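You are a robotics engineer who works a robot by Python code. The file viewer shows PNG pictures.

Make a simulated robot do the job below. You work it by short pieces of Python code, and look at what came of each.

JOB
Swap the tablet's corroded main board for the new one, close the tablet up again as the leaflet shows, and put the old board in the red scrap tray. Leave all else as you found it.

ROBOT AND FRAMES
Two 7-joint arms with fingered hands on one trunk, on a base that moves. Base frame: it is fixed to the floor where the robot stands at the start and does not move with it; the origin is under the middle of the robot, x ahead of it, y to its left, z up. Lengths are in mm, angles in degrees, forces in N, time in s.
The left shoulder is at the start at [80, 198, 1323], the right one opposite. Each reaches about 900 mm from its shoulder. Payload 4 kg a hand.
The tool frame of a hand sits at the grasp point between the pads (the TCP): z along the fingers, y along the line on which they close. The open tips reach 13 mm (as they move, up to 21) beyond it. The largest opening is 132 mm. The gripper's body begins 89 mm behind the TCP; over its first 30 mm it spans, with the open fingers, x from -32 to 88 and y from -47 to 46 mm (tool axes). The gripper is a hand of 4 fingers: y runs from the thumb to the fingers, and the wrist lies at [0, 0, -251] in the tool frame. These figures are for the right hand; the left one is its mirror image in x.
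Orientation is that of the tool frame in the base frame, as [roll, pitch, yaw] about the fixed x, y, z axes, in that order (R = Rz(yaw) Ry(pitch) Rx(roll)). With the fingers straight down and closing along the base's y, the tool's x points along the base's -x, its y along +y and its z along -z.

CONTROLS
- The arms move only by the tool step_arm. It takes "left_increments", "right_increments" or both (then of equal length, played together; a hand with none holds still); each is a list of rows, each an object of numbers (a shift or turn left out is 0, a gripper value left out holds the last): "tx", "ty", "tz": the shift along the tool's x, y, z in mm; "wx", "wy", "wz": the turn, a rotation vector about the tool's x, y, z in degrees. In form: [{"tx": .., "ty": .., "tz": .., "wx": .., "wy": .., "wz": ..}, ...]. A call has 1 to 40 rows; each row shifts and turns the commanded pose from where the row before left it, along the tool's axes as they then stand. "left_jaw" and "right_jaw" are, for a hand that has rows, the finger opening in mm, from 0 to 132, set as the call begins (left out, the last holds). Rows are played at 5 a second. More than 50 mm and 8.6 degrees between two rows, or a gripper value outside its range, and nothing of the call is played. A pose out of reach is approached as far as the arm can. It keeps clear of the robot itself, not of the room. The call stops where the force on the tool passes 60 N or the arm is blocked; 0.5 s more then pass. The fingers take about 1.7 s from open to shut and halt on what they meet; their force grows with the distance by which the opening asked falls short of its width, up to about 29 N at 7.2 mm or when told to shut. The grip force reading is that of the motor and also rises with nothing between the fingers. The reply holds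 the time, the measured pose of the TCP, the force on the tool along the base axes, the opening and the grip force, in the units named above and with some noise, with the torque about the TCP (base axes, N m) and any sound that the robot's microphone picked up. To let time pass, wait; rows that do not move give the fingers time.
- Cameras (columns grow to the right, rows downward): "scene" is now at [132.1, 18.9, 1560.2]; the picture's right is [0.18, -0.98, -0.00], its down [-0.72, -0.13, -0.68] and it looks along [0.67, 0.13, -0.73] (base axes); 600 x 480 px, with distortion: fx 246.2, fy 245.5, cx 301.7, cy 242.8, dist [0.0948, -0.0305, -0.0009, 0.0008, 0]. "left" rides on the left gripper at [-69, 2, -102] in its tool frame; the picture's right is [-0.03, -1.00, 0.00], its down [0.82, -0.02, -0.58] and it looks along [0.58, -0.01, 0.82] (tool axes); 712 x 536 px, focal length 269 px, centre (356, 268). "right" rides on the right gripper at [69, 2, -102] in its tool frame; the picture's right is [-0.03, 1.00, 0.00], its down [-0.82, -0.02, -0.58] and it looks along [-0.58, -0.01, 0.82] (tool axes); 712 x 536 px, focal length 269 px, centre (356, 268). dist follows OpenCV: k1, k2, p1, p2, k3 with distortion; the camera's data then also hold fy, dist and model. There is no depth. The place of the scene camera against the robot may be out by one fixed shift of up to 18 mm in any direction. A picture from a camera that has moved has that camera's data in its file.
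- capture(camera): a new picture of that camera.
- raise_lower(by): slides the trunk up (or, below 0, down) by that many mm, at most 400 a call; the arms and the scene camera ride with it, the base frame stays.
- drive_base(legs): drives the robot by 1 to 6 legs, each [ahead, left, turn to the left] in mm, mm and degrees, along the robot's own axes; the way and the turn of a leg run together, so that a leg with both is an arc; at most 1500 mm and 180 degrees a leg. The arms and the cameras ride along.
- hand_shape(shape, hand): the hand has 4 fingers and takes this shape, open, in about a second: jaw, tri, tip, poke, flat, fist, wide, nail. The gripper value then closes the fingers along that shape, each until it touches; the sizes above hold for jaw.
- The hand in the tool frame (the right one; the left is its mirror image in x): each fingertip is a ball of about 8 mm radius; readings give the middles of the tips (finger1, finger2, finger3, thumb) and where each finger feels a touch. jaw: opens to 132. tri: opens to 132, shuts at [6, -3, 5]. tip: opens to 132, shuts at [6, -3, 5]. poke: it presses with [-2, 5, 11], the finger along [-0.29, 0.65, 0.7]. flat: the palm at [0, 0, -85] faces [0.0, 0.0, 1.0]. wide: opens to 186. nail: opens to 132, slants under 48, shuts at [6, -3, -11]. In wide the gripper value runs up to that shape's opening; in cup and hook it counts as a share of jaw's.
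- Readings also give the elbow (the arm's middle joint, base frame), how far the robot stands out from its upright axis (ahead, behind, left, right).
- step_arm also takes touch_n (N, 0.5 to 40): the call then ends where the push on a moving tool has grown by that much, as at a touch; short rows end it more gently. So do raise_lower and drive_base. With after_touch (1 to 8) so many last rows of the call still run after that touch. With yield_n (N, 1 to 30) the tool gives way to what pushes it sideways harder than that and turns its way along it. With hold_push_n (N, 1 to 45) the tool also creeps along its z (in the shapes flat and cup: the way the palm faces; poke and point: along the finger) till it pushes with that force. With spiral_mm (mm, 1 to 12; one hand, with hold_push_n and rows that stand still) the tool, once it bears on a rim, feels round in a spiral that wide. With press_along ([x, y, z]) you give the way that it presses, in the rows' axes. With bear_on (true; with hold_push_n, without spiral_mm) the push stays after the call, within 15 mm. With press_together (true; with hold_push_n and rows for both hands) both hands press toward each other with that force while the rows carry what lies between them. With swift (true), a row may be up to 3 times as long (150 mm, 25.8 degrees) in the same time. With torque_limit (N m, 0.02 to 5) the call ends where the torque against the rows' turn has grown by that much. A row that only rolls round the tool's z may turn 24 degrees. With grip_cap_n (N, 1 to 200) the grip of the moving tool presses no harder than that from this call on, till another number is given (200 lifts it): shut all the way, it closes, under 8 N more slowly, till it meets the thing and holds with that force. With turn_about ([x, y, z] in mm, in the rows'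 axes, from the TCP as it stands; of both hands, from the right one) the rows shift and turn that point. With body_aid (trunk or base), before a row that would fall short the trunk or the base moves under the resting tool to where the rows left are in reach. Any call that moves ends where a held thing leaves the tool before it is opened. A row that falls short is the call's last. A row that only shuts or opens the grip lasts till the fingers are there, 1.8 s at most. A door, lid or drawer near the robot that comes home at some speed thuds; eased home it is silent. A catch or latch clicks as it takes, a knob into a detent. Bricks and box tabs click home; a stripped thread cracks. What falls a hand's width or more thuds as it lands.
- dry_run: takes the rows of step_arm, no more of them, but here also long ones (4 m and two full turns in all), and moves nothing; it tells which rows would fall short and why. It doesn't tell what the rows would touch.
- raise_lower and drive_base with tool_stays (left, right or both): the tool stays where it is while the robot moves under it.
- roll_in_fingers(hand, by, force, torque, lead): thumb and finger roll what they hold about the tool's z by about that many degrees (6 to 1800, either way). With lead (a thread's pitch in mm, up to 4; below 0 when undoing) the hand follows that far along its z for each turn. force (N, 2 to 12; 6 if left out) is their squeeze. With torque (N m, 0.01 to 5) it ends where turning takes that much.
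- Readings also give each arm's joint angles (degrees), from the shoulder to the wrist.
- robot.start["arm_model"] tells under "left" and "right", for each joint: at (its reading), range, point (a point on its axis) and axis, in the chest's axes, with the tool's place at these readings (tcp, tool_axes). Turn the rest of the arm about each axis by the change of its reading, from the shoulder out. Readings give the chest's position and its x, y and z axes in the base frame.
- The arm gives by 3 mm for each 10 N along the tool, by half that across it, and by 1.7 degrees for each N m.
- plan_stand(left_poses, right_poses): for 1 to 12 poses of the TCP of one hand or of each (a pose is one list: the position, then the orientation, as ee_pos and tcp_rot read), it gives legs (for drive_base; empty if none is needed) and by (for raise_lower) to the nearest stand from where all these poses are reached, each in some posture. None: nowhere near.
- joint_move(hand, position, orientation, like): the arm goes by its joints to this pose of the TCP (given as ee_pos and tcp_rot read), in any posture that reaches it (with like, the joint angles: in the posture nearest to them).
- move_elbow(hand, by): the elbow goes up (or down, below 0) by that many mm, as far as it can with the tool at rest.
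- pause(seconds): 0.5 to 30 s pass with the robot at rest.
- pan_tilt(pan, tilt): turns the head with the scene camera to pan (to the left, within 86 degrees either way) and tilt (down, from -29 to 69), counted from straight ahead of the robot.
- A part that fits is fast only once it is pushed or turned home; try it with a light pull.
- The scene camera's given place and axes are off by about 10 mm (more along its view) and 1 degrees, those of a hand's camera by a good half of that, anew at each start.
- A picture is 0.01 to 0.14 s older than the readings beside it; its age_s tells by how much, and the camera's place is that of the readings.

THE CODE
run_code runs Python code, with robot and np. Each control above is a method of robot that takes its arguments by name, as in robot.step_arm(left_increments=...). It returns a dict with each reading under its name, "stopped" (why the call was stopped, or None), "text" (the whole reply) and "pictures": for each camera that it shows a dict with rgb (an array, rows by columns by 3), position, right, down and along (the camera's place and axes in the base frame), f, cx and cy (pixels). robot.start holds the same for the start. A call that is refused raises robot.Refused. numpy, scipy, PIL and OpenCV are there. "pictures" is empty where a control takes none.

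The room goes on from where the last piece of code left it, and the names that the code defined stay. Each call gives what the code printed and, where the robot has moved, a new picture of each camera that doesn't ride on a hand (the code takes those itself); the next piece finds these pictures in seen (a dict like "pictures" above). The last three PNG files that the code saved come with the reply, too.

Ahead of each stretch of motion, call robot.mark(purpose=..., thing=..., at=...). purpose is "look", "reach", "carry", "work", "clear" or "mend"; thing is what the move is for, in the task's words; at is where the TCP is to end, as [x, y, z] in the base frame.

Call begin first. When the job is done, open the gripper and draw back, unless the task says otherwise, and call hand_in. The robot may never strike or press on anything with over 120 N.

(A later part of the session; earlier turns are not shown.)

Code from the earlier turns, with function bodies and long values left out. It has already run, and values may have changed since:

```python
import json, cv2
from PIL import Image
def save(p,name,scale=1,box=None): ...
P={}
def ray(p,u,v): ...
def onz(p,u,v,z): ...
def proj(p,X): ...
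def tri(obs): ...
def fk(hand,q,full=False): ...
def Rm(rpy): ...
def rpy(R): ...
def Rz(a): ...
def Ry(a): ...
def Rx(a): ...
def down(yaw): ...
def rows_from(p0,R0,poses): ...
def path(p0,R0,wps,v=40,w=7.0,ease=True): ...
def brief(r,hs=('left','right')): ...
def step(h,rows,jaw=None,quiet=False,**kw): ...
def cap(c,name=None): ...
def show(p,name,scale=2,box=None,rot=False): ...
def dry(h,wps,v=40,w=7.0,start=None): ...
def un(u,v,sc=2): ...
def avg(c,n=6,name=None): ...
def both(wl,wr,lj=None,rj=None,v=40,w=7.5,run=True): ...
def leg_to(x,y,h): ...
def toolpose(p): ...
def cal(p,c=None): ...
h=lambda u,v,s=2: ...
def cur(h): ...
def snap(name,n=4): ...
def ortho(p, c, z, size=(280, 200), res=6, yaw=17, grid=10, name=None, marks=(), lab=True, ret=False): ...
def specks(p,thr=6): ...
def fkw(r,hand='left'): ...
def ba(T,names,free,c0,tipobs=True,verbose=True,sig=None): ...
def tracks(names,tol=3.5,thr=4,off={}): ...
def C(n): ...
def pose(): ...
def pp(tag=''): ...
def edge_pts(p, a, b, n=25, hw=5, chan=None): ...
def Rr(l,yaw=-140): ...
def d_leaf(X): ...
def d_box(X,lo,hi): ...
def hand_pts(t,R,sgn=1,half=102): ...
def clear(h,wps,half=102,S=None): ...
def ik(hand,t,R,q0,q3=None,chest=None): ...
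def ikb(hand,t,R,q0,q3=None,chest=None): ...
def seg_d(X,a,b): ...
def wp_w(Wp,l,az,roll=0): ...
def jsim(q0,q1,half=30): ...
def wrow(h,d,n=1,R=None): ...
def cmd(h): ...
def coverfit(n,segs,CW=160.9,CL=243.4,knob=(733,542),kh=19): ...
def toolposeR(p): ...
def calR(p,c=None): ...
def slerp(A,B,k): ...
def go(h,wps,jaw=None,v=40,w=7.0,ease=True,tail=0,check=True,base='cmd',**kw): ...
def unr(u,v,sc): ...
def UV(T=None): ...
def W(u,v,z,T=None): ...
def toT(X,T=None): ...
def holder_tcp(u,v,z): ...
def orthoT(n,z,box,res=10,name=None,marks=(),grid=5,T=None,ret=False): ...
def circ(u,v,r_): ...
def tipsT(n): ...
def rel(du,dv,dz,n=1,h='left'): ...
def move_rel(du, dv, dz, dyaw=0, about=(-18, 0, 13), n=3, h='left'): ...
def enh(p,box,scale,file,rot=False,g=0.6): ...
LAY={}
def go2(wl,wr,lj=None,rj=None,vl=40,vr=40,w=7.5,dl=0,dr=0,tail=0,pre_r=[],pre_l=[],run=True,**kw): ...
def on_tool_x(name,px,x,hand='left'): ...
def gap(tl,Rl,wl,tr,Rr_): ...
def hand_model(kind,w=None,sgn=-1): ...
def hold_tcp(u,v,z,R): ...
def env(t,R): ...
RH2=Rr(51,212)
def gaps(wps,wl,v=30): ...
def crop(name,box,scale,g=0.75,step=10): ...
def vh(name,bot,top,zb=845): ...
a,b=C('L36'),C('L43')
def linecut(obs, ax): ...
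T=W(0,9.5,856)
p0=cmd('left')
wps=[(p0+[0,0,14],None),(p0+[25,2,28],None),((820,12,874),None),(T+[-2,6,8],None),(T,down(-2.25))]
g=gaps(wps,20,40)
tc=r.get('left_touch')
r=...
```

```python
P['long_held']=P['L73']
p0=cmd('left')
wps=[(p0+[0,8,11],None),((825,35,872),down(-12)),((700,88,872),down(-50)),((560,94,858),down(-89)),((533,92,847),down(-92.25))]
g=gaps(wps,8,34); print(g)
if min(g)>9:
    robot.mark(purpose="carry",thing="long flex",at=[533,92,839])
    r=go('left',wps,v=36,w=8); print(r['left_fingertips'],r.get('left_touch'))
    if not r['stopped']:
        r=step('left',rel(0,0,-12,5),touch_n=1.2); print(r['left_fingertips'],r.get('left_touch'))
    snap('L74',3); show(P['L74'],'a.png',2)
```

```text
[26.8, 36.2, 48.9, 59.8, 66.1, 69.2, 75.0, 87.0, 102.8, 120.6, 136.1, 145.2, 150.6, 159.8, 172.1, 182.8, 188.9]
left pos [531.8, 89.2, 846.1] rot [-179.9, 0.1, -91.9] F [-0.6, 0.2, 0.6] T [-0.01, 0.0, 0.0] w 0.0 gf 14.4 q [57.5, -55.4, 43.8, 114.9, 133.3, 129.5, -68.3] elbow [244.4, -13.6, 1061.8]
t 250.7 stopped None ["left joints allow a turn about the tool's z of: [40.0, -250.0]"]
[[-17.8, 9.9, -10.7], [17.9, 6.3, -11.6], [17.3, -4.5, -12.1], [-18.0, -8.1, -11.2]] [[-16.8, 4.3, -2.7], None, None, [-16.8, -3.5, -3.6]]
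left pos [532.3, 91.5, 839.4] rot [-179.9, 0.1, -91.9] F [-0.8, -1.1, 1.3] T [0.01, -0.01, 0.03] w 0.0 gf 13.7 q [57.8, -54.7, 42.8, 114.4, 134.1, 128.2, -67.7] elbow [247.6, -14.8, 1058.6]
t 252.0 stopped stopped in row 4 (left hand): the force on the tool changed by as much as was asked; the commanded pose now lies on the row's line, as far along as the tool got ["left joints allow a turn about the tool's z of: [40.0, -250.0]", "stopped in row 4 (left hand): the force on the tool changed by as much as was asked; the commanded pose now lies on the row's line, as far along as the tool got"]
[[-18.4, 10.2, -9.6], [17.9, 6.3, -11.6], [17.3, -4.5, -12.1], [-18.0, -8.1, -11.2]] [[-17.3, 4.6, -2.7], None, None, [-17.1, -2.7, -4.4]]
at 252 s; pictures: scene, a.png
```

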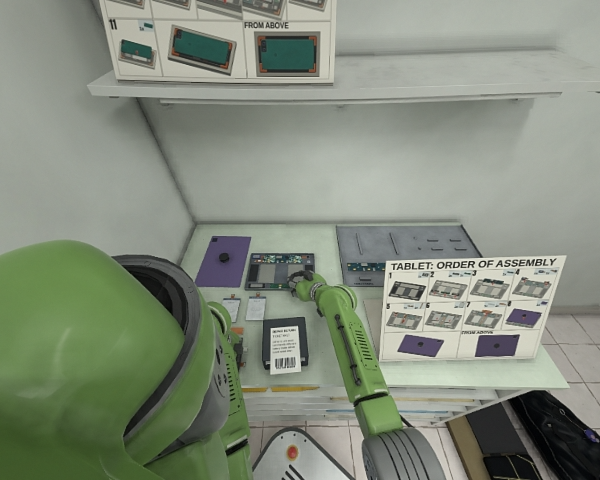

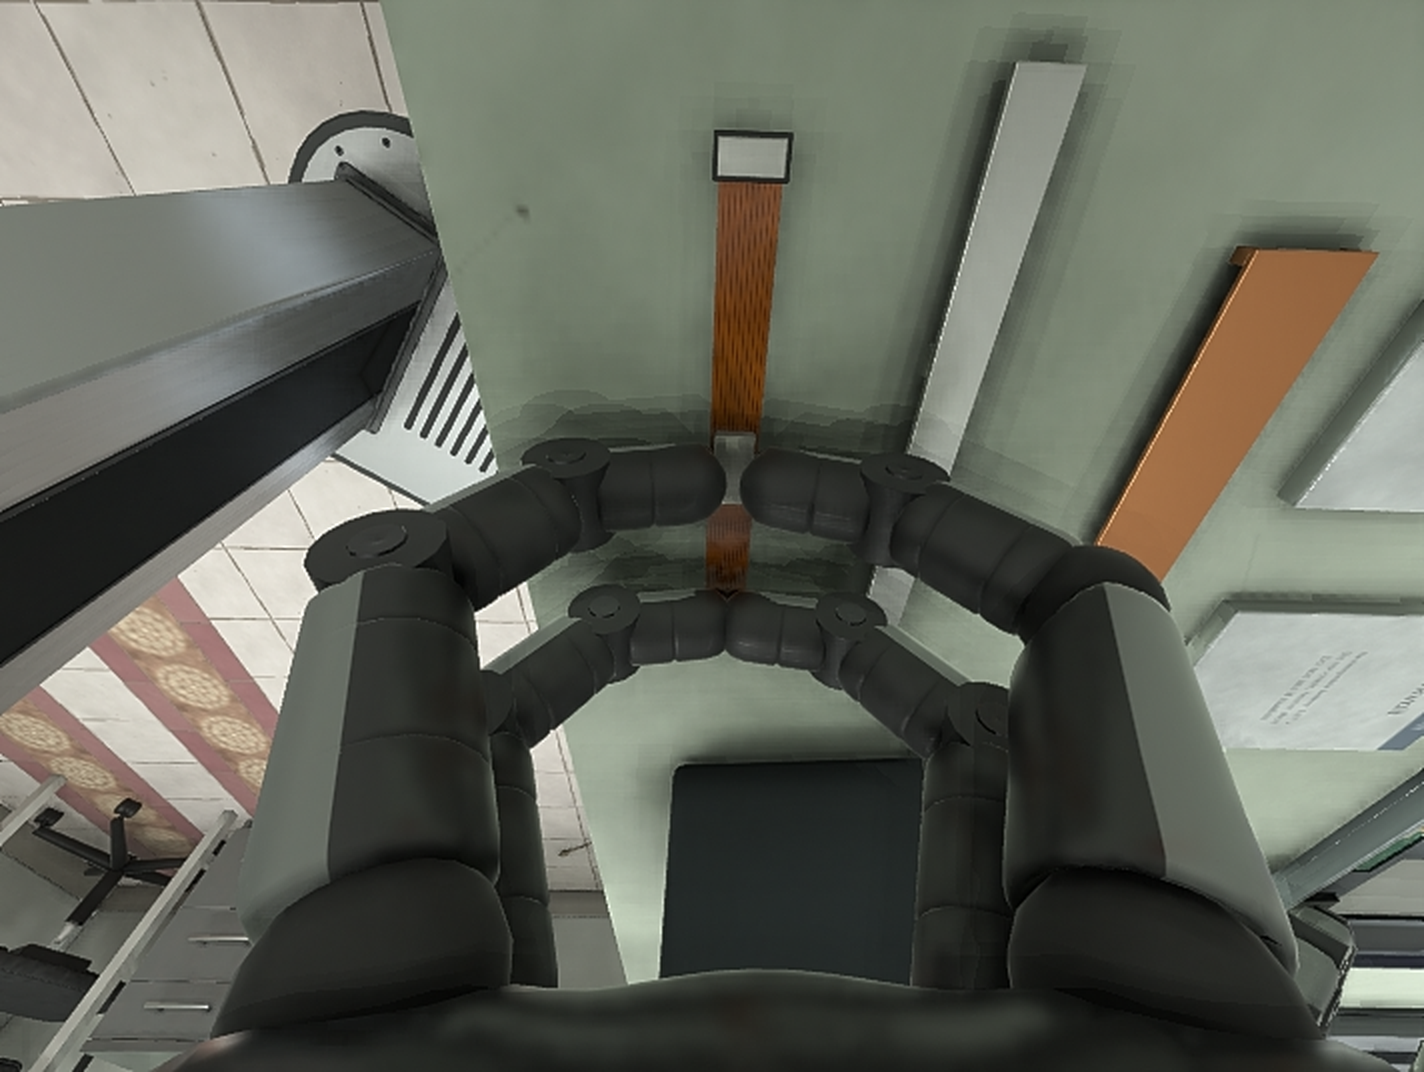

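```python
LAY['long']=(cmd('left'),cur('left')[1])
poses={'d':(W(-86,25,842.5),down(-2.25),12),'f':(W(97,81,843),down(-2.25),14),'g':(W(-12,80,843),down(-2.25),24),
       'e':(W(-72,55,850),down(-112)@Ry(22),20)}
for u,v in ((30,0),(30,-15),(35,-25),(45,-15),(45,-35),(12,-20),(12,-35),(0,-30)):
    for R in (Rr(51,212),Rr(47,220)):
        t=hold_tcp(u,v,843 if u>24 else 845,R)
        gs={k:min(gap(p_,R_,w_,t,R)[0],gap(p_+[0,0,15],R_,w_,t,R)[0]) for k,(p_,R_,w_) in poses.items()}
        cap={k:round(min((18*(121-u)+260)/(121-pu),(18*(121+u)+260)/(121+pu),(18*(80+v)+170)/(80+pv)),1) for k,(pu,pv) in dict(d=(-86,43),e=(-92,63),f=(97,63),g=(-12,62)).items()}
        print(u,v,gs,cap,np.round(env(t,R)))
```

```text
30 0 {'d': 25.4, 'f': 1.9, 'g': 17.6, 'e': 60.4} {'d': 9.2, 'e': 8.9, 'f': 11.3, 'g': 11.3} [ 77.  62. 634.]
30 0 {'d': 24.8, 'f': -6.0, 'g': 14.1, 'e': 59.9} {'d': 9.2, 'e': 8.9, 'f': 11.3, 'g': 11.3} [ 64.  89. 648.]
30 -15 {'d': 30.2, 'f': 12.1, 'g': 32.5, 'e': 66.1} {'d': 9.2, 'e': 8.9, 'f': 9.4, 'g': 9.4} [ 81.  55. 621.]
30 -15 {'d': 30.1, 'f': 4.6, 'g': 29.1, 'e': 65.8} {'d': 9.2, 'e': 8.9, 'f': 9.4, 'g': 9.4} [ 67.  76. 635.]
35 -25 {'d': 39.4, 'f': 16.1, 'g': 42.8, 'e': 74.9} {'d': 8.7, 'e': 8.1, 'f': 8.1, 'g': 8.2} [ 79.  48. 612.]
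35 -25 {'d': 39.3, 'f': 9.6, 'g': 39.4, 'e': 74.6} {'d': 8.7, 'e': 8.1, 'f': 8.1, 'g': 8.2} [ 65.  69. 625.]
45 -15 {'d': 43.7, 'f': 7.0, 'g': 35.2, 'e': 80.0} {'d': 7.9, 'e': 7.6, 'f': 9.4, 'g': 9.4} [ 69.  58. 618.]
45 -15 {'d': 43.4, 'f': -1.2, 'g': 31.3, 'e': 79.5} {'d': 7.9, 'e': 7.6, 'f': 9.4, 'g': 9.4} [ 54.  80. 632.]
45 -35 {'d': 53.2, 'f': 20.5, 'g': 51.7, 'e': 88.5} {'d': 7.9, 'e': 6.9, 'f': 6.9, 'g': 6.9} [ 72.  44. 601.]
45 -35 {'d': 52.7, 'f': 13.7, 'g': 50.6, 'e': 88.0} {'d': 7.9, 'e': 6.9, 'f': 6.9, 'g': 6.9} [ 59.  65. 615.]
12 -20 {'d': 17.8, 'f': 24.2, 'g': 35.4, 'e': 52.5} {'d': 10.2, 'e': 8.7, 'f': 8.7, 'g': 8.8} [ 97.  51. 620.]
12 -20 {'d': 17.4, 'f': 18.5, 'g': 34.0, 'e': 51.8} {'d': 10.2, 'e': 8.7, 'f': 8.7, 'g': 8.8} [ 83.  71. 633.]
12 -35 {'d': 26.8, 'f': 32.9, 'g': 40.7, 'e': 60.5} {'d': 8.0, 'e': 6.9, 'f': 6.9, 'g': 6.9} [100.  39. 608.]
12 -35 {'d': 25.7, 'f': 28.3, 'g': 37.1, 'e': 58.5} {'d': 8.0, 'e': 6.9, 'f': 6.9, 'g': 6.9} [ 86.  59. 620.]
0 -30 {'d': 15.2, 'f': 37.8, 'g': 33.1, 'e': 47.7} {'d': 8.7, 'e': 7.5, 'f': 7.5, 'g': 7.5} [109.  43. 615.]
0 -30 {'d': 14.1, 'f': 33.2, 'g': 28.7, 'e': 45.7} {'d': 8.7, 'e': 7.5, 'f': 7.5, 'g': 7.5} [ 94.  63. 628.]
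at 252 s; pictures: scene
```

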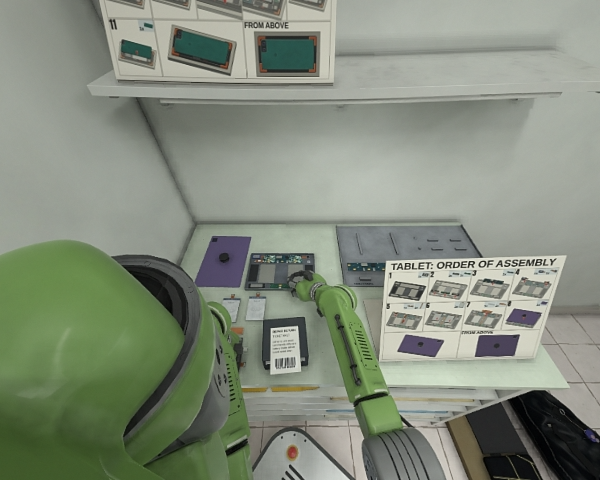

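```python
robot.mark(purpose="clear",thing="long flex",at=[533,92,850])
r=step('left',[{}]*1+rel(0,0,1,1)+rel(0,0,7,1),jaw=12,grip_cap_n=200)
snap('L75',2)
T=W(-86,25,856); pl=cmd('left'); pr=cmd('right'); th=hold_tcp(11,-20,845,RH2)
robot.mark(purpose="reach",thing="short flex",at=list(W(-86,25,843)))
r=go2([(pl+[8,0,16],None),((700,85,885),down(-47)),(T+[-14,4,8],down(-5)),(T,down(-2.25))],[(pr+[0,0,14],None),(th+[-6,-6,16],RH2),(th+[0,0,4],None)],vl=44,vr=20,w=8.3,tail=1)
robot.mark(purpose="work",thing="tablet frame",at=list(th))
DN2=list(cur('right')[1].T@np.array([0,0,-1.]))
r=step('right',rel(0,0,-3,1,'right')+[{}]*6,hold_push_n=18,press_along=DN2,bear_on=True); print(r.get('right_touch'))
snap('L76'); print(tipsT('L76')); show(P['L76'],'a.png',2)
orthoT('L76',848.2,(-130,-30,-10,85),11,'c.png',grid=10); show(P['L75'],'b.png',1.2)
```

```text
left pos [533.9, 89.3, 847.8] rot [-179.9, 0.1, -91.9] F [-0.1, 1.1, 0.8] T [0.01, -0.01, -0.01] w 11.6 gf 0.1 q [57.5, -54.4, 42.9, 115.8, 132.1, 131.3, -69.5] elbow [247.1, -13.9, 1057.0]
t 253.9 stopped None ["left joints allow a turn about the tool's z of: [50.0, -250.0]"]
left pos [870.6, 51.9, 857.0] rot [-179.8, -0.1, -2.4] F [-0.3, 0.4, 0.6] T [-0.01, -0.01, -0.03] w 11.9 gf 0.1 q [39.9, 20.5, 17.1, 68.3, 130.1, 134.0, 35.9] elbow [561.1, 41.1, 1062.2]
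right pos [829.2, -39.7, 874.3] rot [179.4, 49.8, -148.1] F [-0.3, 0.4, -0.4] T [-0.02, -0.01, -0.03] w 0.2 gf 5.9 q [-52.2, 36.4, 15.4, 29.4, 35.0, -40.8, -111.4] elbow [377.2, -216.3, 1123.9]
t 257.8 stopped None ["left joints allow a turn about the tool's z of: [220.0, -130.0]", "right joints allow a turn about the tool's z of: [290.0, -60.0]"]
right pos [832.1, -37.3, 871.7] rot [179.7, 50.3, -147.9] F [-5.3, -0.2, 17.9] T [0.0, 0.19, -0.01] w 0.2 gf 5.3 q [-52.2, 39.4, 12.1, 27.6, 35.9, -38.2, -114.0] elbow [382.4, -216.5, 1124.8]
t 259.4 stopped None ["right joints allow a turn about the tool's z of: [300.0, -60.0]"]
[[20.3, 1.3, 10.2], None, None, None]
[[ -72.8     6.1   869.  ]
 [ -71.6    42.8   869.24]
 [-100.3    41.68  869.54]
 [ -99.9     6.18  870.28]]
at 259 s; pictures: scene, a.png, c.png, b.png
```

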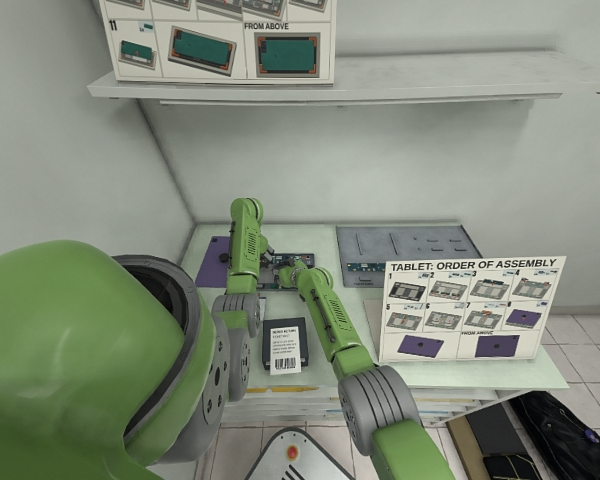

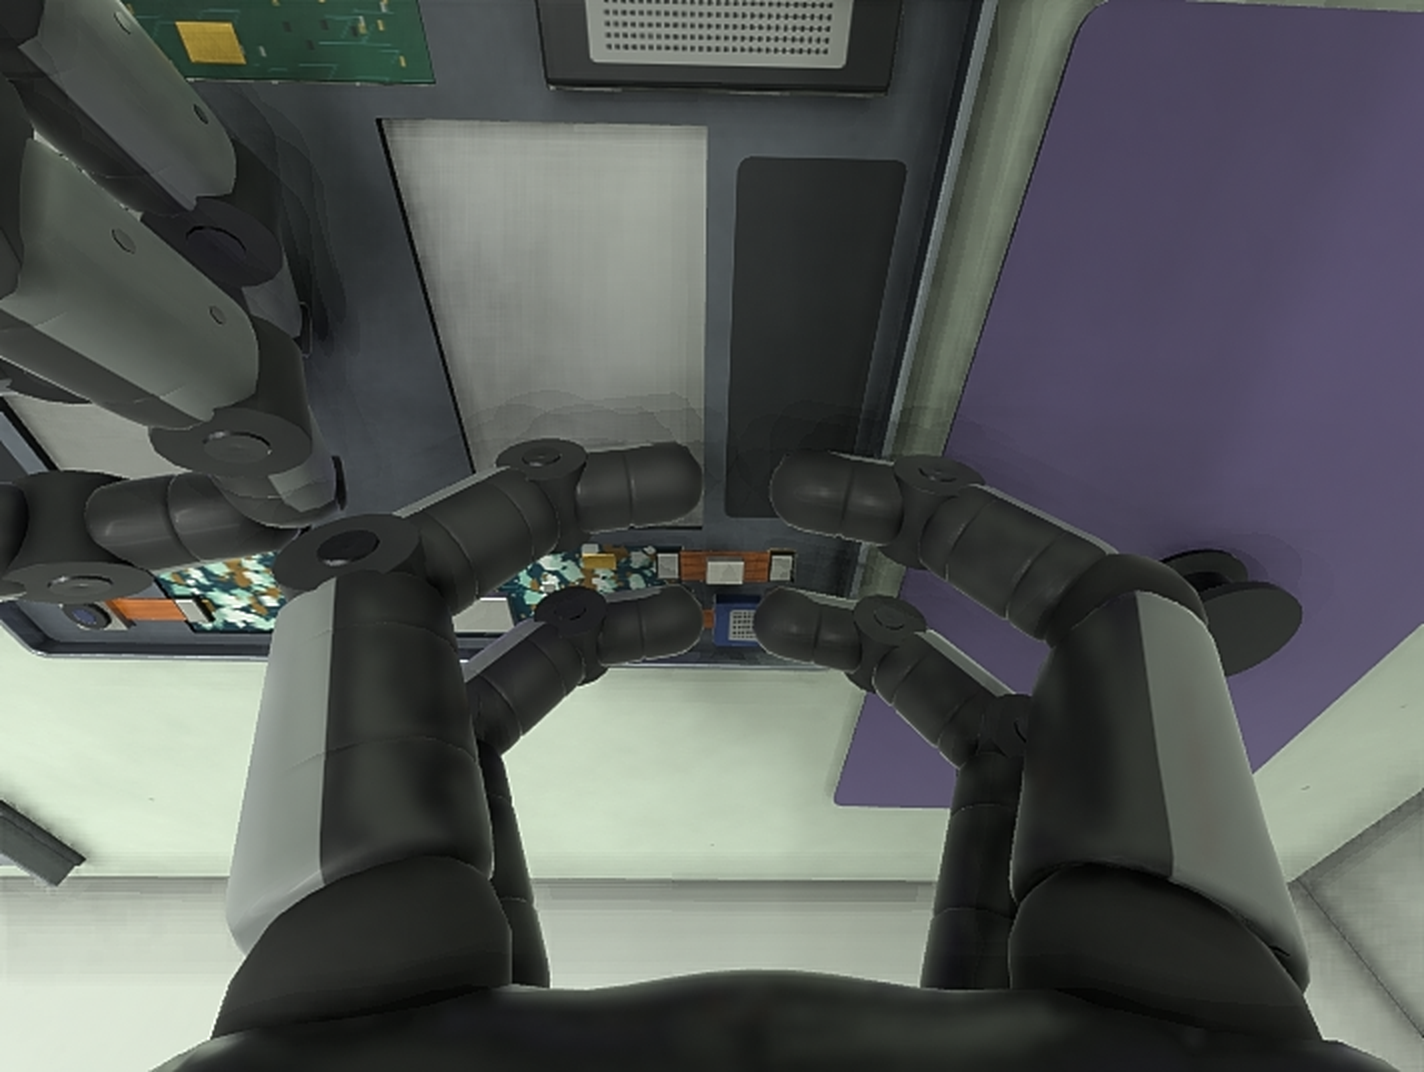

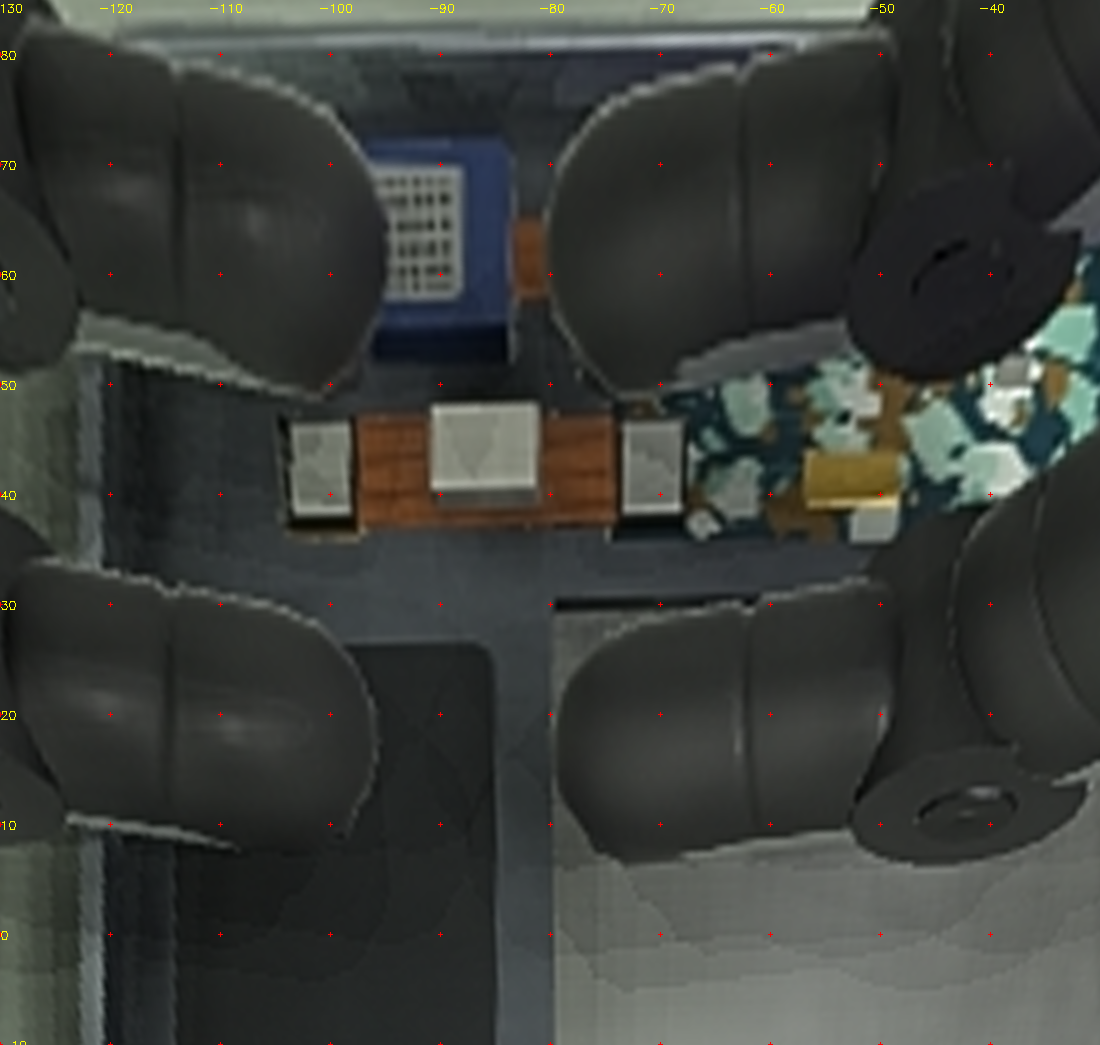

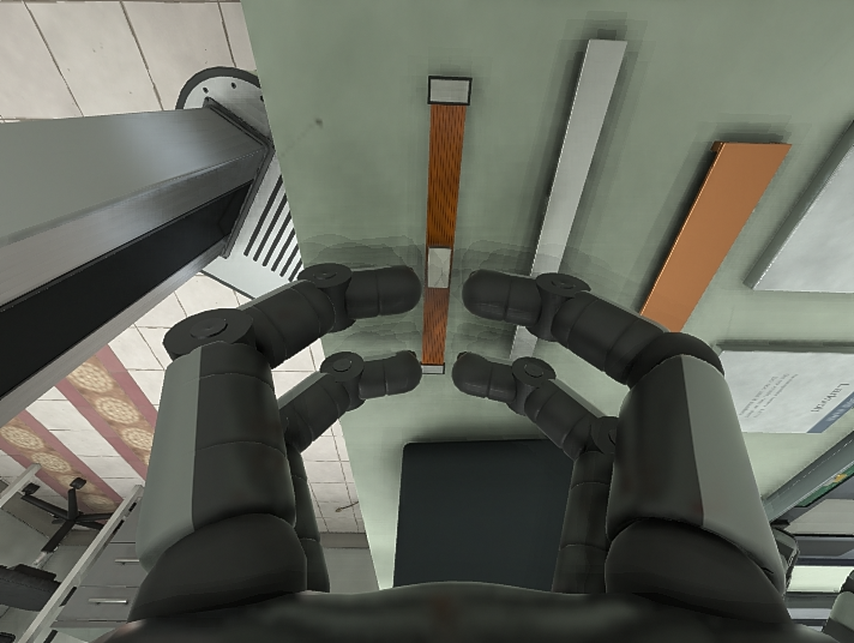

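```python
P['short_ref']=P['L76']
r=step('left',rel(0,1.2,-12,2))
r=step('left',[{}]*5,hold_push_n=4); print(r['left_fingertips'],r.get('left_touch'))
r=step('left',[{}]*3,jaw=0,hold_push_n=4,grip_cap_n=14); print(r['left_fingertips'],r.get('left_touch'))
snap('L77',2); print(tipsT('L77'))
tc=r.get('left_touch')
if tc and tc[1] is not None and tc[2] is not None:
    robot.mark(purpose="work",thing="short flex",at=list(W(-86,26,850)))
    r=step('left',rel(0,0,3,2)+rel(0,0,5,3)+[{}]); print(r['left_fingertips'],r.get('left_touch'))
snap('L78'); print(tipsT('L78')); show(P['L78'],'a.png',2)
```

```text
left pos [872.3, 50.6, 844.7] rot [-179.8, -0.2, -2.4] F [0.4, -0.3, -0.3] T [0.0, 0.02, -0.01] w 11.9 gf 0.0 q [39.8, 22.3, 14.4, 66.4, 133.1, 129.4, 39.0] elbow [568.4, 41.3, 1061.0]
t 260.8 stopped None ["left joints allow a turn about the tool's z of: [220.0, -130.0]"]
left pos [874.0, 50.7, 840.8] rot [-179.8, -0.3, -2.3] F [-2.0, 0.0, 5.7] T [0.02, -0.07, 0.0] w 12.3 gf 0.1 q [39.8, 22.5, 13.9, 66.3, 134.0, 128.2, 39.8] elbow [568.4, 39.5, 1063.6]
t 262.0 stopped None ["left joints allow a turn about the tool's z of: [220.0, -130.0]"]
[[-17.8, 13.3, -10.4], [18.9, 14.4, -10.7], [17.7, -14.3, -10.9], [-17.8, -13.8, -11.6]] [None, [17.2, 13.9, -4.1], [17.1, -14.4, -3.8], None]
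left pos [874.5, 50.7, 841.0] rot [-179.8, -0.3, -2.4] F [1.6, 0.0, 1.7] T [-0.02, -0.04, -0.01] w 2.5 gf 5.1 q [39.8, 22.5, 13.9, 66.3, 133.9, 128.3, 39.7] elbow [570.3, 39.0, 1061.4]
t 263.1 stopped None ["left joints allow a turn about the tool's z of: [220.0, -130.0]"]
[[-18.2, 6.9, -11.7], [18.1, 11.4, -10.9], [17.7, -10.3, -10.8], [-19.1, -6.2, -12.2]] [None, [16.7, 5.8, -5.4], [19.6, -5.4, -4.6], None]
[[-80.21   8.8  854.01]
 [-75.63  45.1  853.36]
 [-97.33  44.75 853.33]
 [-93.31   7.93 854.55]]
left pos [874.0, 50.6, 849.2] rot [-179.8, 0.0, -2.3] F [0.4, 0.0, 0.0] T [-0.02, 0.0, 0.01] w 0.7 gf 14.0 q [39.8, 22.4, 14.8, 66.4, 132.7, 130.2, 38.5] elbow [569.9, 36.5, 1065.3]
t 264.8 stopped None ["left joints allow a turn about the tool's z of: [220.0, -130.0]", 'heard: pop']
[[-18.3, 6.2, -13.3], [19.0, 10.5, -10.4], [18.0, -10.2, -9.7], [-17.7, -4.7, -13.4]] [None, [16.6, 4.8, -2.4], [17.8, -4.8, -3.8], None]
[[-81.14   9.16 862.07]
 [-76.74  46.45 859.15]
 [-97.44  45.51 858.5 ]
 [-92.03   9.79 862.2 ]]
at 265 s; pictures: scene, a.png
```

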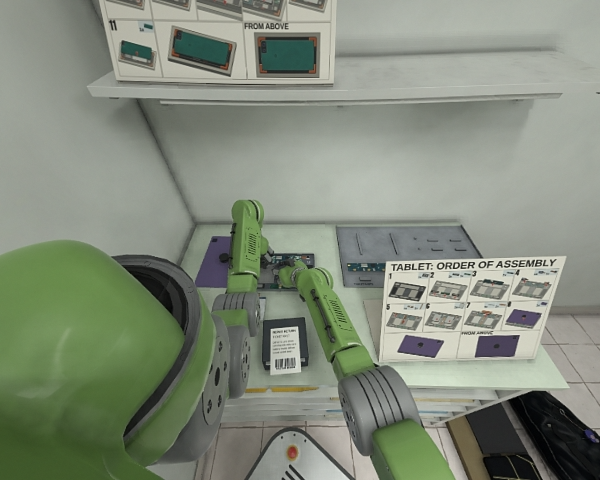

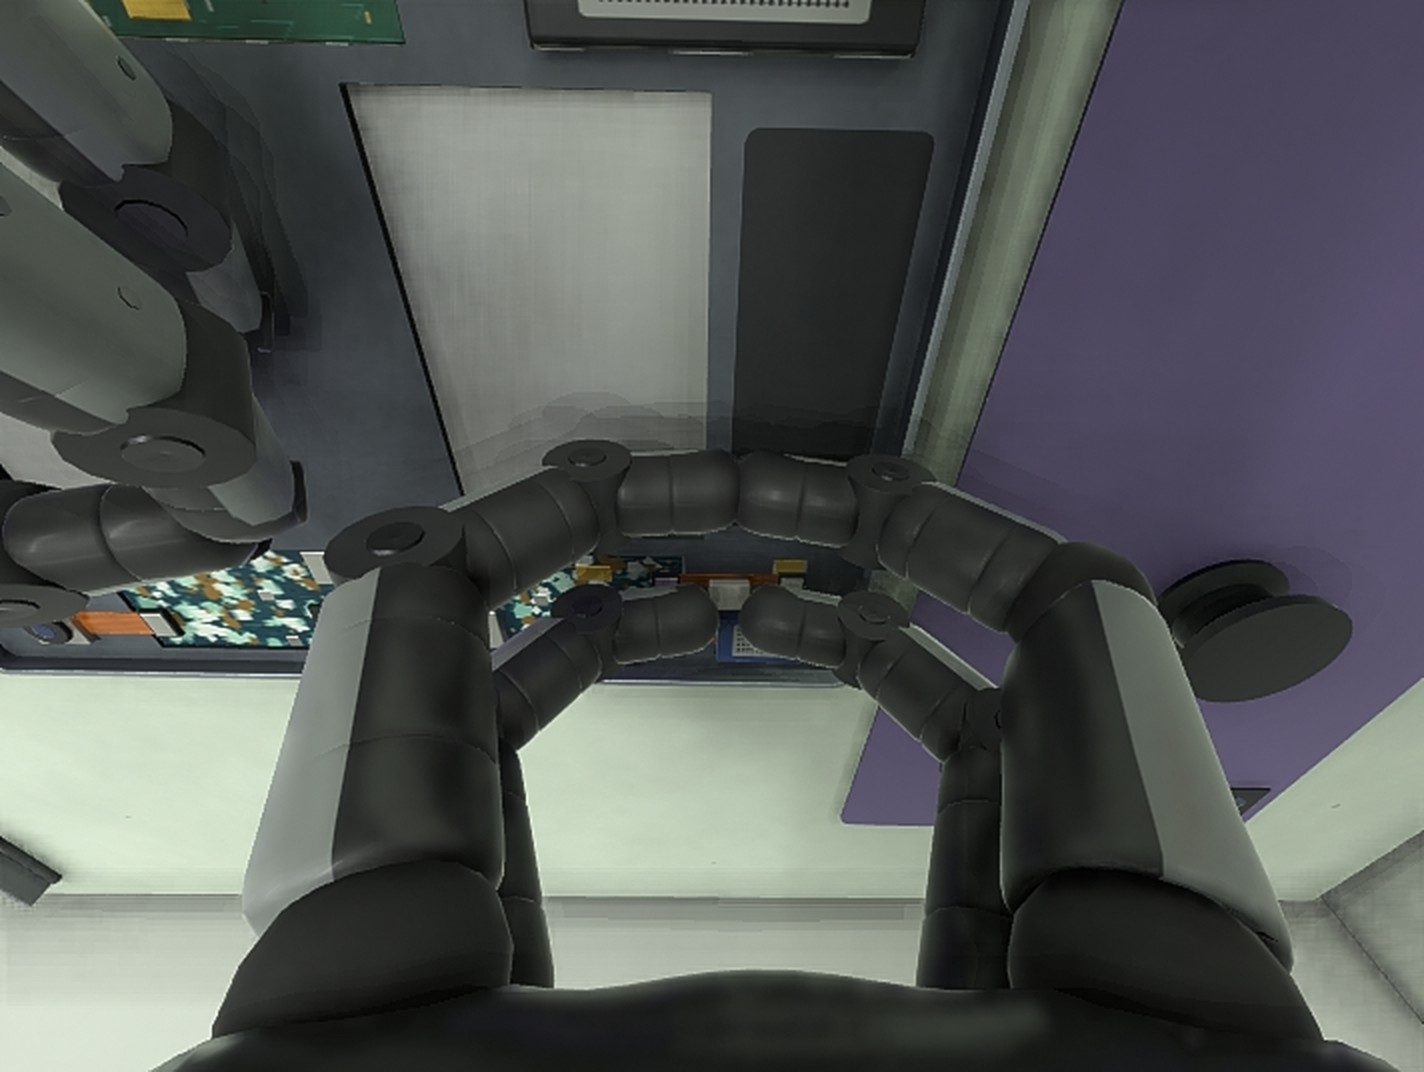

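```python
P['short_held']=P['L78']
p0=cmd('left')
robot.mark(purpose="carry",thing="short flex",at=[830,158,843])
r=go('left',[(p0+[-2,8,9],None),((848,115,862),None),((831,156,853),None),((830,158,850),None)],v=30); print(r['left_fingertips'],r.get('left_touch'))
if not r['stopped']:
    r=step('left',rel(0,0,-12,5),touch_n=1.2); print(r['left_fingertips'],r.get('left_touch'))
snap('L79',3); show(P['L79'],'a.png',2)
```

```text
left pos [828.3, 157.2, 851.3] rot [-179.8, 0.0, -2.3] F [0.4, 0.3, 0.8] T [-0.03, 0.0, 0.03] w 0.7 gf 13.9 q [53.0, 14.6, 20.3, 71.4, 129.6, 134.8, 22.2] elbow [536.9, 77.5, 1052.1]
t 266.5 stopped None ["left joints allow a turn about the tool's z of: [200.0, -150.0]"]
[[-18.3, 6.2, -13.3], [19.0, 10.5, -10.4], [18.0, -10.2, -9.7], [-17.7, -4.7, -13.4]] [None, [17.0, 4.6, -2.8], [18.4, -4.7, -3.1], None]
left pos [830.5, 157.9, 845.1] rot [-179.8, 0.0, -2.3] F [0.4, 0.2, 1.7] T [-0.02, 0.0, -0.01] w 0.7 gf 14.5 q [53.1, 15.2, 18.9, 70.9, 131.2, 132.5, 23.7] elbow [536.7, 74.0, 1049.7]
t 268.1 stopped stopped in row 5 (left hand): the force on the tool changed by as much as was asked; the commanded pose now lies on the row's line, as far along as the tool got ["left joints allow a turn about the tool's z of: [200.0, -150.0]", "stopped in row 5 (left hand): the force on the tool changed by as much as was asked; the commanded pose now lies on the row's line, as far along as the tool got"]
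[[-18.3, 6.2, -13.3], [19.0, 10.5, -10.4], [18.0, -10.2, -9.7], [-17.7, -4.7, -13.4]] [None, [17.6, 4.3, -2.7], [18.7, -4.7, -2.9], None]
at 268 s; pictures: scene, a.png
```

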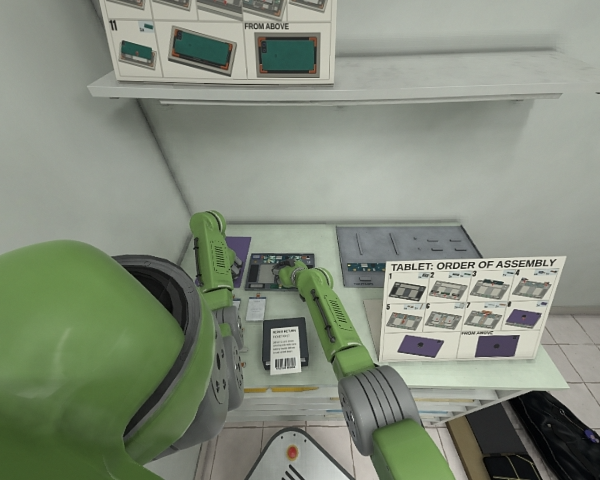

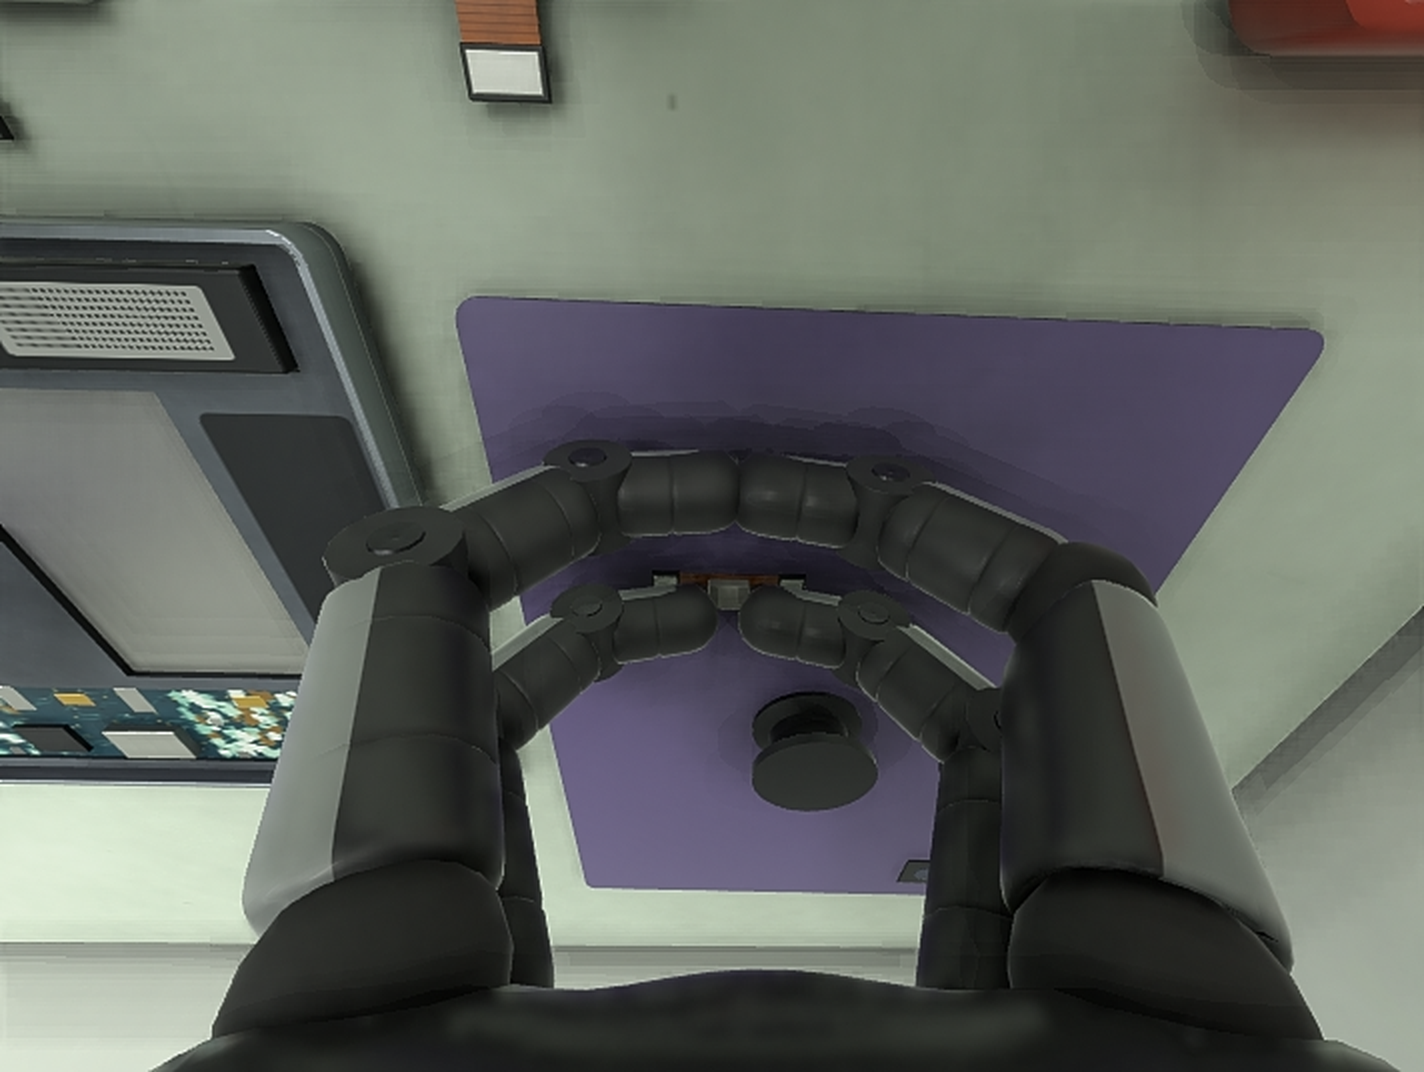

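```python
LAY['short']=(cmd('left'),cur('left')[1])
names=['L5','L8','L12','L15','L21','L22','L24','L25','L26']
ims=[]
for n in names:
    im=crop(n,(180,170,540,330),2,g=0.6,step=20); cv2.putText(im,n+' '+str(P[n].get('shape',''))+' '+str(np.round(P[n]['tips'][0],1) if 'tips' in P[n] else ''),(200,310),0,0.6,(255,255,255),2); ims.append(im)
ims.append(np.zeros_like(ims[0]))
Image.fromarray(np.vstack([np.hstack(ims[i:i+2]) for i in range(0,10,2)])).save('a.png')
```

```text
at 268 s; pictures: scene, a.png
```

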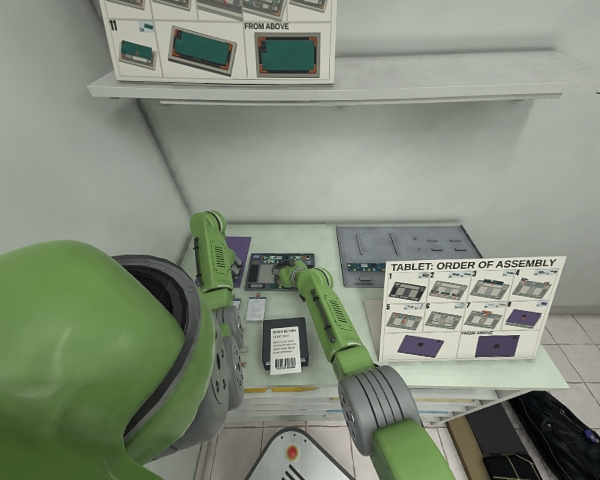

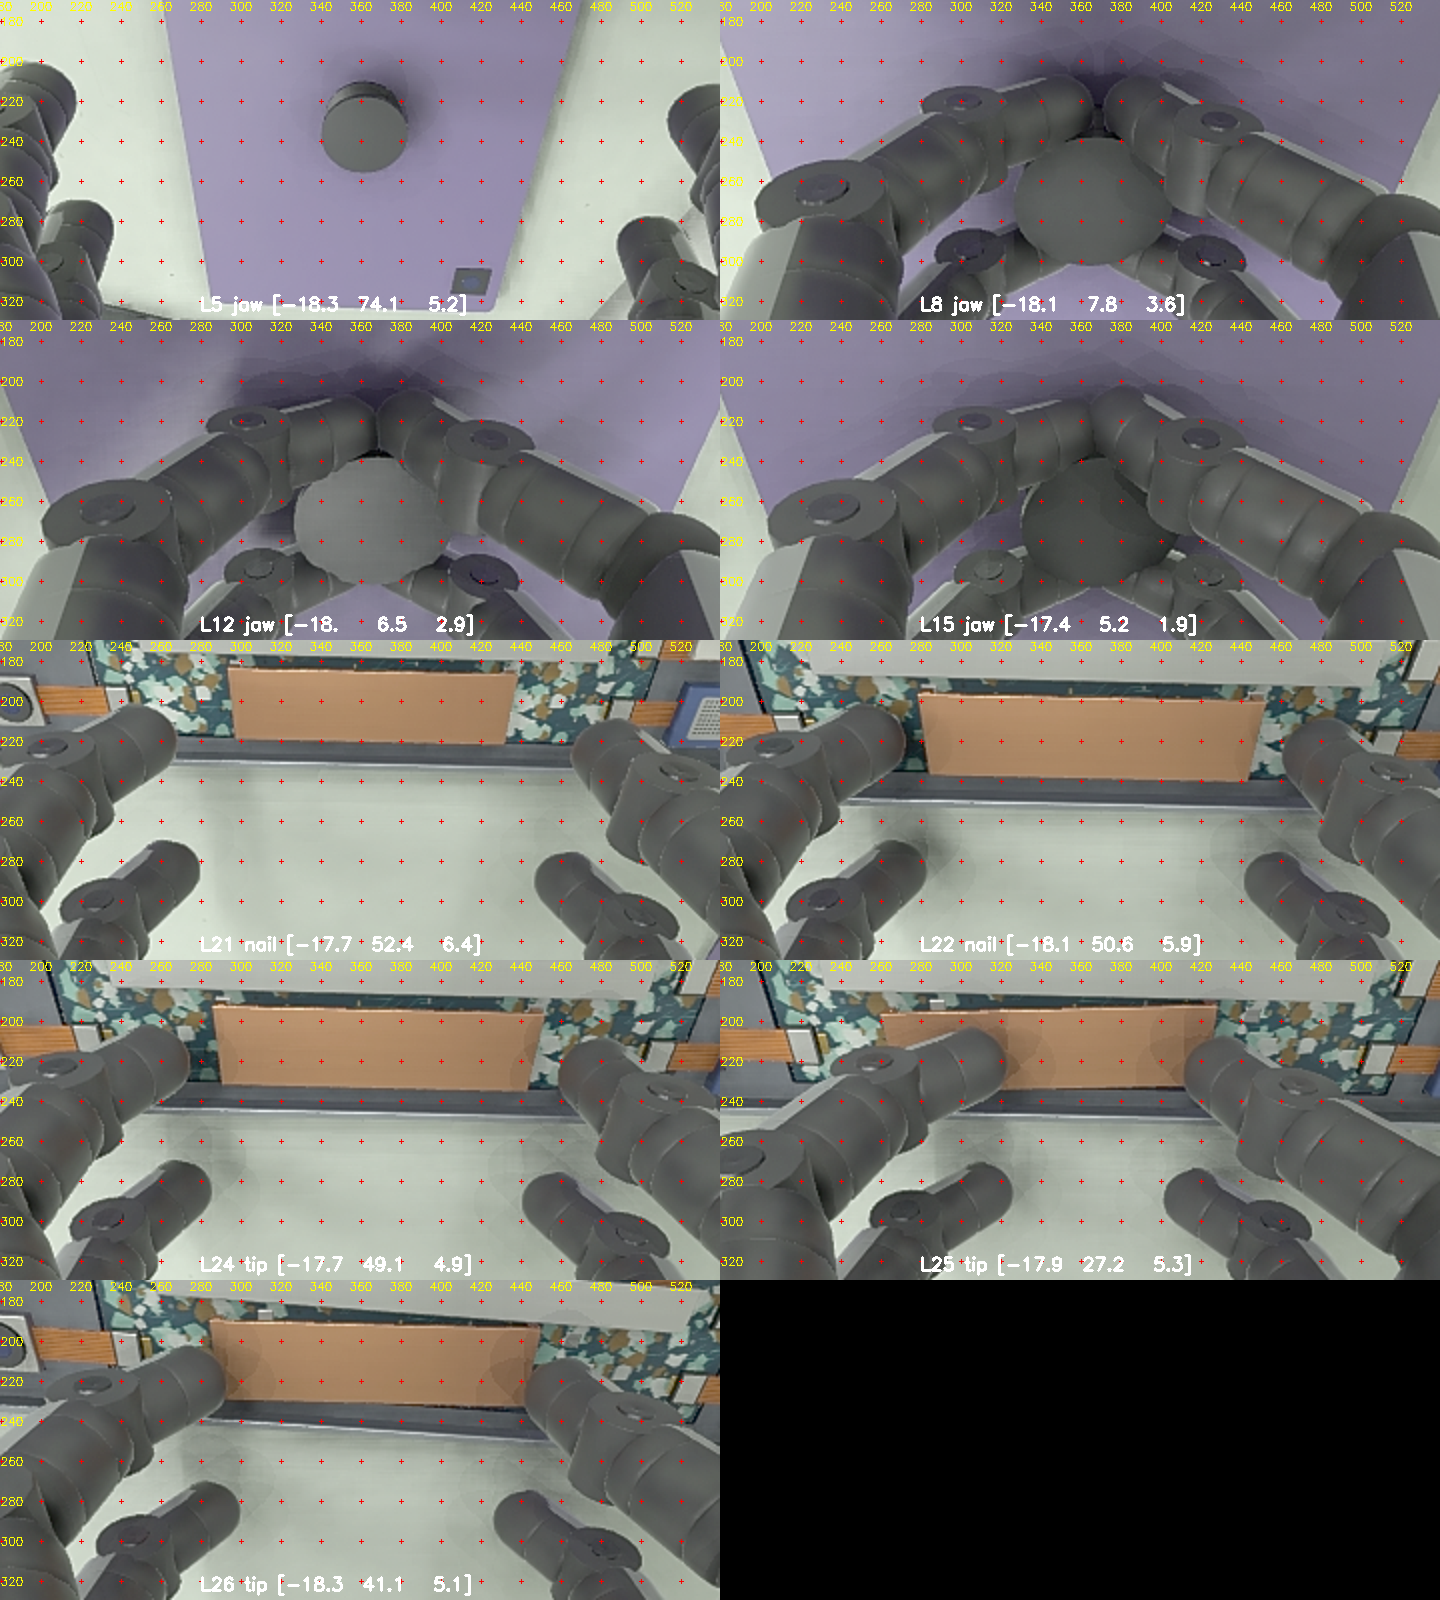

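```python
def slant(name,pf,pt):
    T=P[name]['tips']; o=[]
    for px,tip in ((pf,T[0]),(pt,T[3])):
        D=on_tool_x(name,(px[0]*2+.5,px[1]*2+.5),-27); d=D[1:]-tip[1:]
        o.append((tip[1:].tolist(),D[1:].round(1).tolist(),round(np.linalg.norm(d),1),round(np.degrees(np.arctan2(abs(d[0]),-d[1]))),round(np.degrees(np.arcsin(min(1,abs(d[0])/20.8))))))
    print(name,P[name]['shape'],*o)
slant('L8',(301.3,220),(427,229)); slant('L12',(283,219.5),(422,228.5)); slant('L15',(304.5,219.7),(419.5,228))
slant('L25',(252.5,220),(470,231.5)); slant('L26',(225,222),(497,233.5)); slant('L24',(207,221.7),(513,235))
slant('L44',(270.3,229.3),(475.5,237)); slant('L64',(219.5,230.7),(515,234.5)); slant('L57',(216,229.5),(520,239))
```

```text
L8 jaw ([7.8, 3.6], [24.8, -10.0], np.float64(21.8), 51, 55) ([-10.2, 3.3], [-21.0, -14.5], np.float64(20.8), 31, 31)
L12 jaw ([6.5, 2.9], [31.6, -10.0], np.float64(28.3), 63, 90) ([-7.3, 2.3], [-19.3, -14.2], np.float64(20.4), 36, 35)
L15 jaw ([5.2, 1.9], [23.7, -9.7], np.float64(21.8), 58, 63) ([-5.5, 2.3], [-18.5, -13.9], np.float64(20.7), 39, 39)
L25 tip ([27.2, 5.3], [42.6, -11.2], np.float64(22.5), 43, 48) ([-26.7, 4.9], [-36.2, -15.5], np.float64(22.5), 25, 27)
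L26 tip ([41.1, 5.1], [51.7, -13.4], np.float64(21.4), 30, 31) ([-41.1, 4.5], [-45.5, -16.5], np.float64(21.4), 12, 12)
L24 tip ([49.1, 4.9], [58.1, -13.6], np.float64(20.6), 26, 26) ([-49.0, 4.6], [-50.8, -17.3], np.float64(21.9), 5, 5)
L44 nail ([14.0, -11.2], [34.2, -18.1], np.float64(21.3), 71, 76) ([-16.3, -11.7], [-36.8, -19.5], np.float64(21.9), 69, 79)
L64 nail ([31.5, -10.5], [50.9, -20.1], np.float64(21.6), 64, 69) ([-31.9, -8.4], [-51.7, -16.8], np.float64(21.5), 67, 72)
L57 nail ([35.3, -6.6], [52.4, -19.3], np.float64(21.3), 53, 55) ([-35.5, -4.5], [-51.9, -20.1], np.float64(22.6), 46, 52)
at 268 s; pictures: none, as the robot has not moved
```

```python
robot.mark(purpose="clear",thing="short flex",at=[850,120,890])
r=step('left',[{}]*1+rel(0,0,1,1)+rel(0,0,7,1),jaw=12,grip_cap_n=200)
snap('L80',2)
q=C('L79'); print([onz(q,x/2,y/2,840).round(0) for x,y in ((1240,800),(1420,615))])
RP=down(-92.25)@Ry(20)
def pinch_tcp(u,v,ztip,R=RP,y=0): return W(u,v,ztip)-R@np.array([-18,y,5.])
tr,Rr_=cur('right')
def gapT(tl,Rl,w=10):
    A,ra=hand_model('tip',sgn=-1); A=A.copy(); A[:60,1]+=np.sign(A[:60,1])*w/2*np.clip((A[:60,2]+100)/105,0,1); B,rb=hand_model('tip',sgn=1); tr,Rr_=cur('right')
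    A=tl+A@Rl.T; B=tr+B@Rr_.T; D=np.linalg.norm(A[:,None]-B[None],axis=2)-ra[:,None]-rb[None]; return round(float(D.min()),1)
Tc=pinch_tcp(96,62,868); print(Tc,gapT(Tc,RP),gapT(Tc-[0,0,13],RP))
for xy in ((700,-15),(695,-5),(810,160),(810,205)):
    t_=np.array([xy[0],xy[1],853.])-RP@np.array([-18,0,5.]); print(xy,gapT(t_,RP),(t_+RP@[-69,0,-108]).round(0))
wps=[((862,95,890),down(-25))]
print([gapT(p_,R_,132) for p_,R_ in path(np.array([862,95,890.]),down(-25),[((905,0,897),down(-70)@Ry(12)),(Tc+[2,25,10],RP),(Tc,None)],30,8)])
print([gapT(p_,R_,10) for p_,R_ in path(np.array([862,95,890.]),down(-25),[((905,0,897),down(-70)@Ry(12)),(Tc+[2,25,10],RP),(Tc,None)],30,8)])
```

```text
left pos [829.1, 157.8, 850.6] rot [-179.8, 0.0, -2.3] F [0.3, 1.1, -0.7] T [0.02, -0.02, 0.0] w 12.0 gf 0.2 q [53.0, 14.9, 20.0, 71.2, 129.8, 134.4, 22.5] elbow [536.5, 77.8, 1050.4]
t 269.8 stopped None ["left joints allow a turn about the tool's z of: [200.0, -150.0]"]
[array([948., 340., 840.]), array([858., 337., 840.])]
[ 900.69 -148.41  878.85] 15.6 13.6
(700, -15) -5.8 [703.  72. 942.]
(695, -5) 4.0 [698.  82. 942.]
(810, 160) 125.1 [813. 247. 942.]
(810, 205) 169.4 [813. 292. 942.]
[14.6, 11.8, 8.0, 4.7, 0.6, -4.3, -12.8, -12.8, -20.6, -8.3, -22.2, -4.6, 2.4]
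[58.9, 57.1, 53.5, 49.0, 42.5, 35.2, 26.6, 16.4, 7.0, 2.7, -0.2, 7.9, 15.6]
at 270 s; pictures: scene
```

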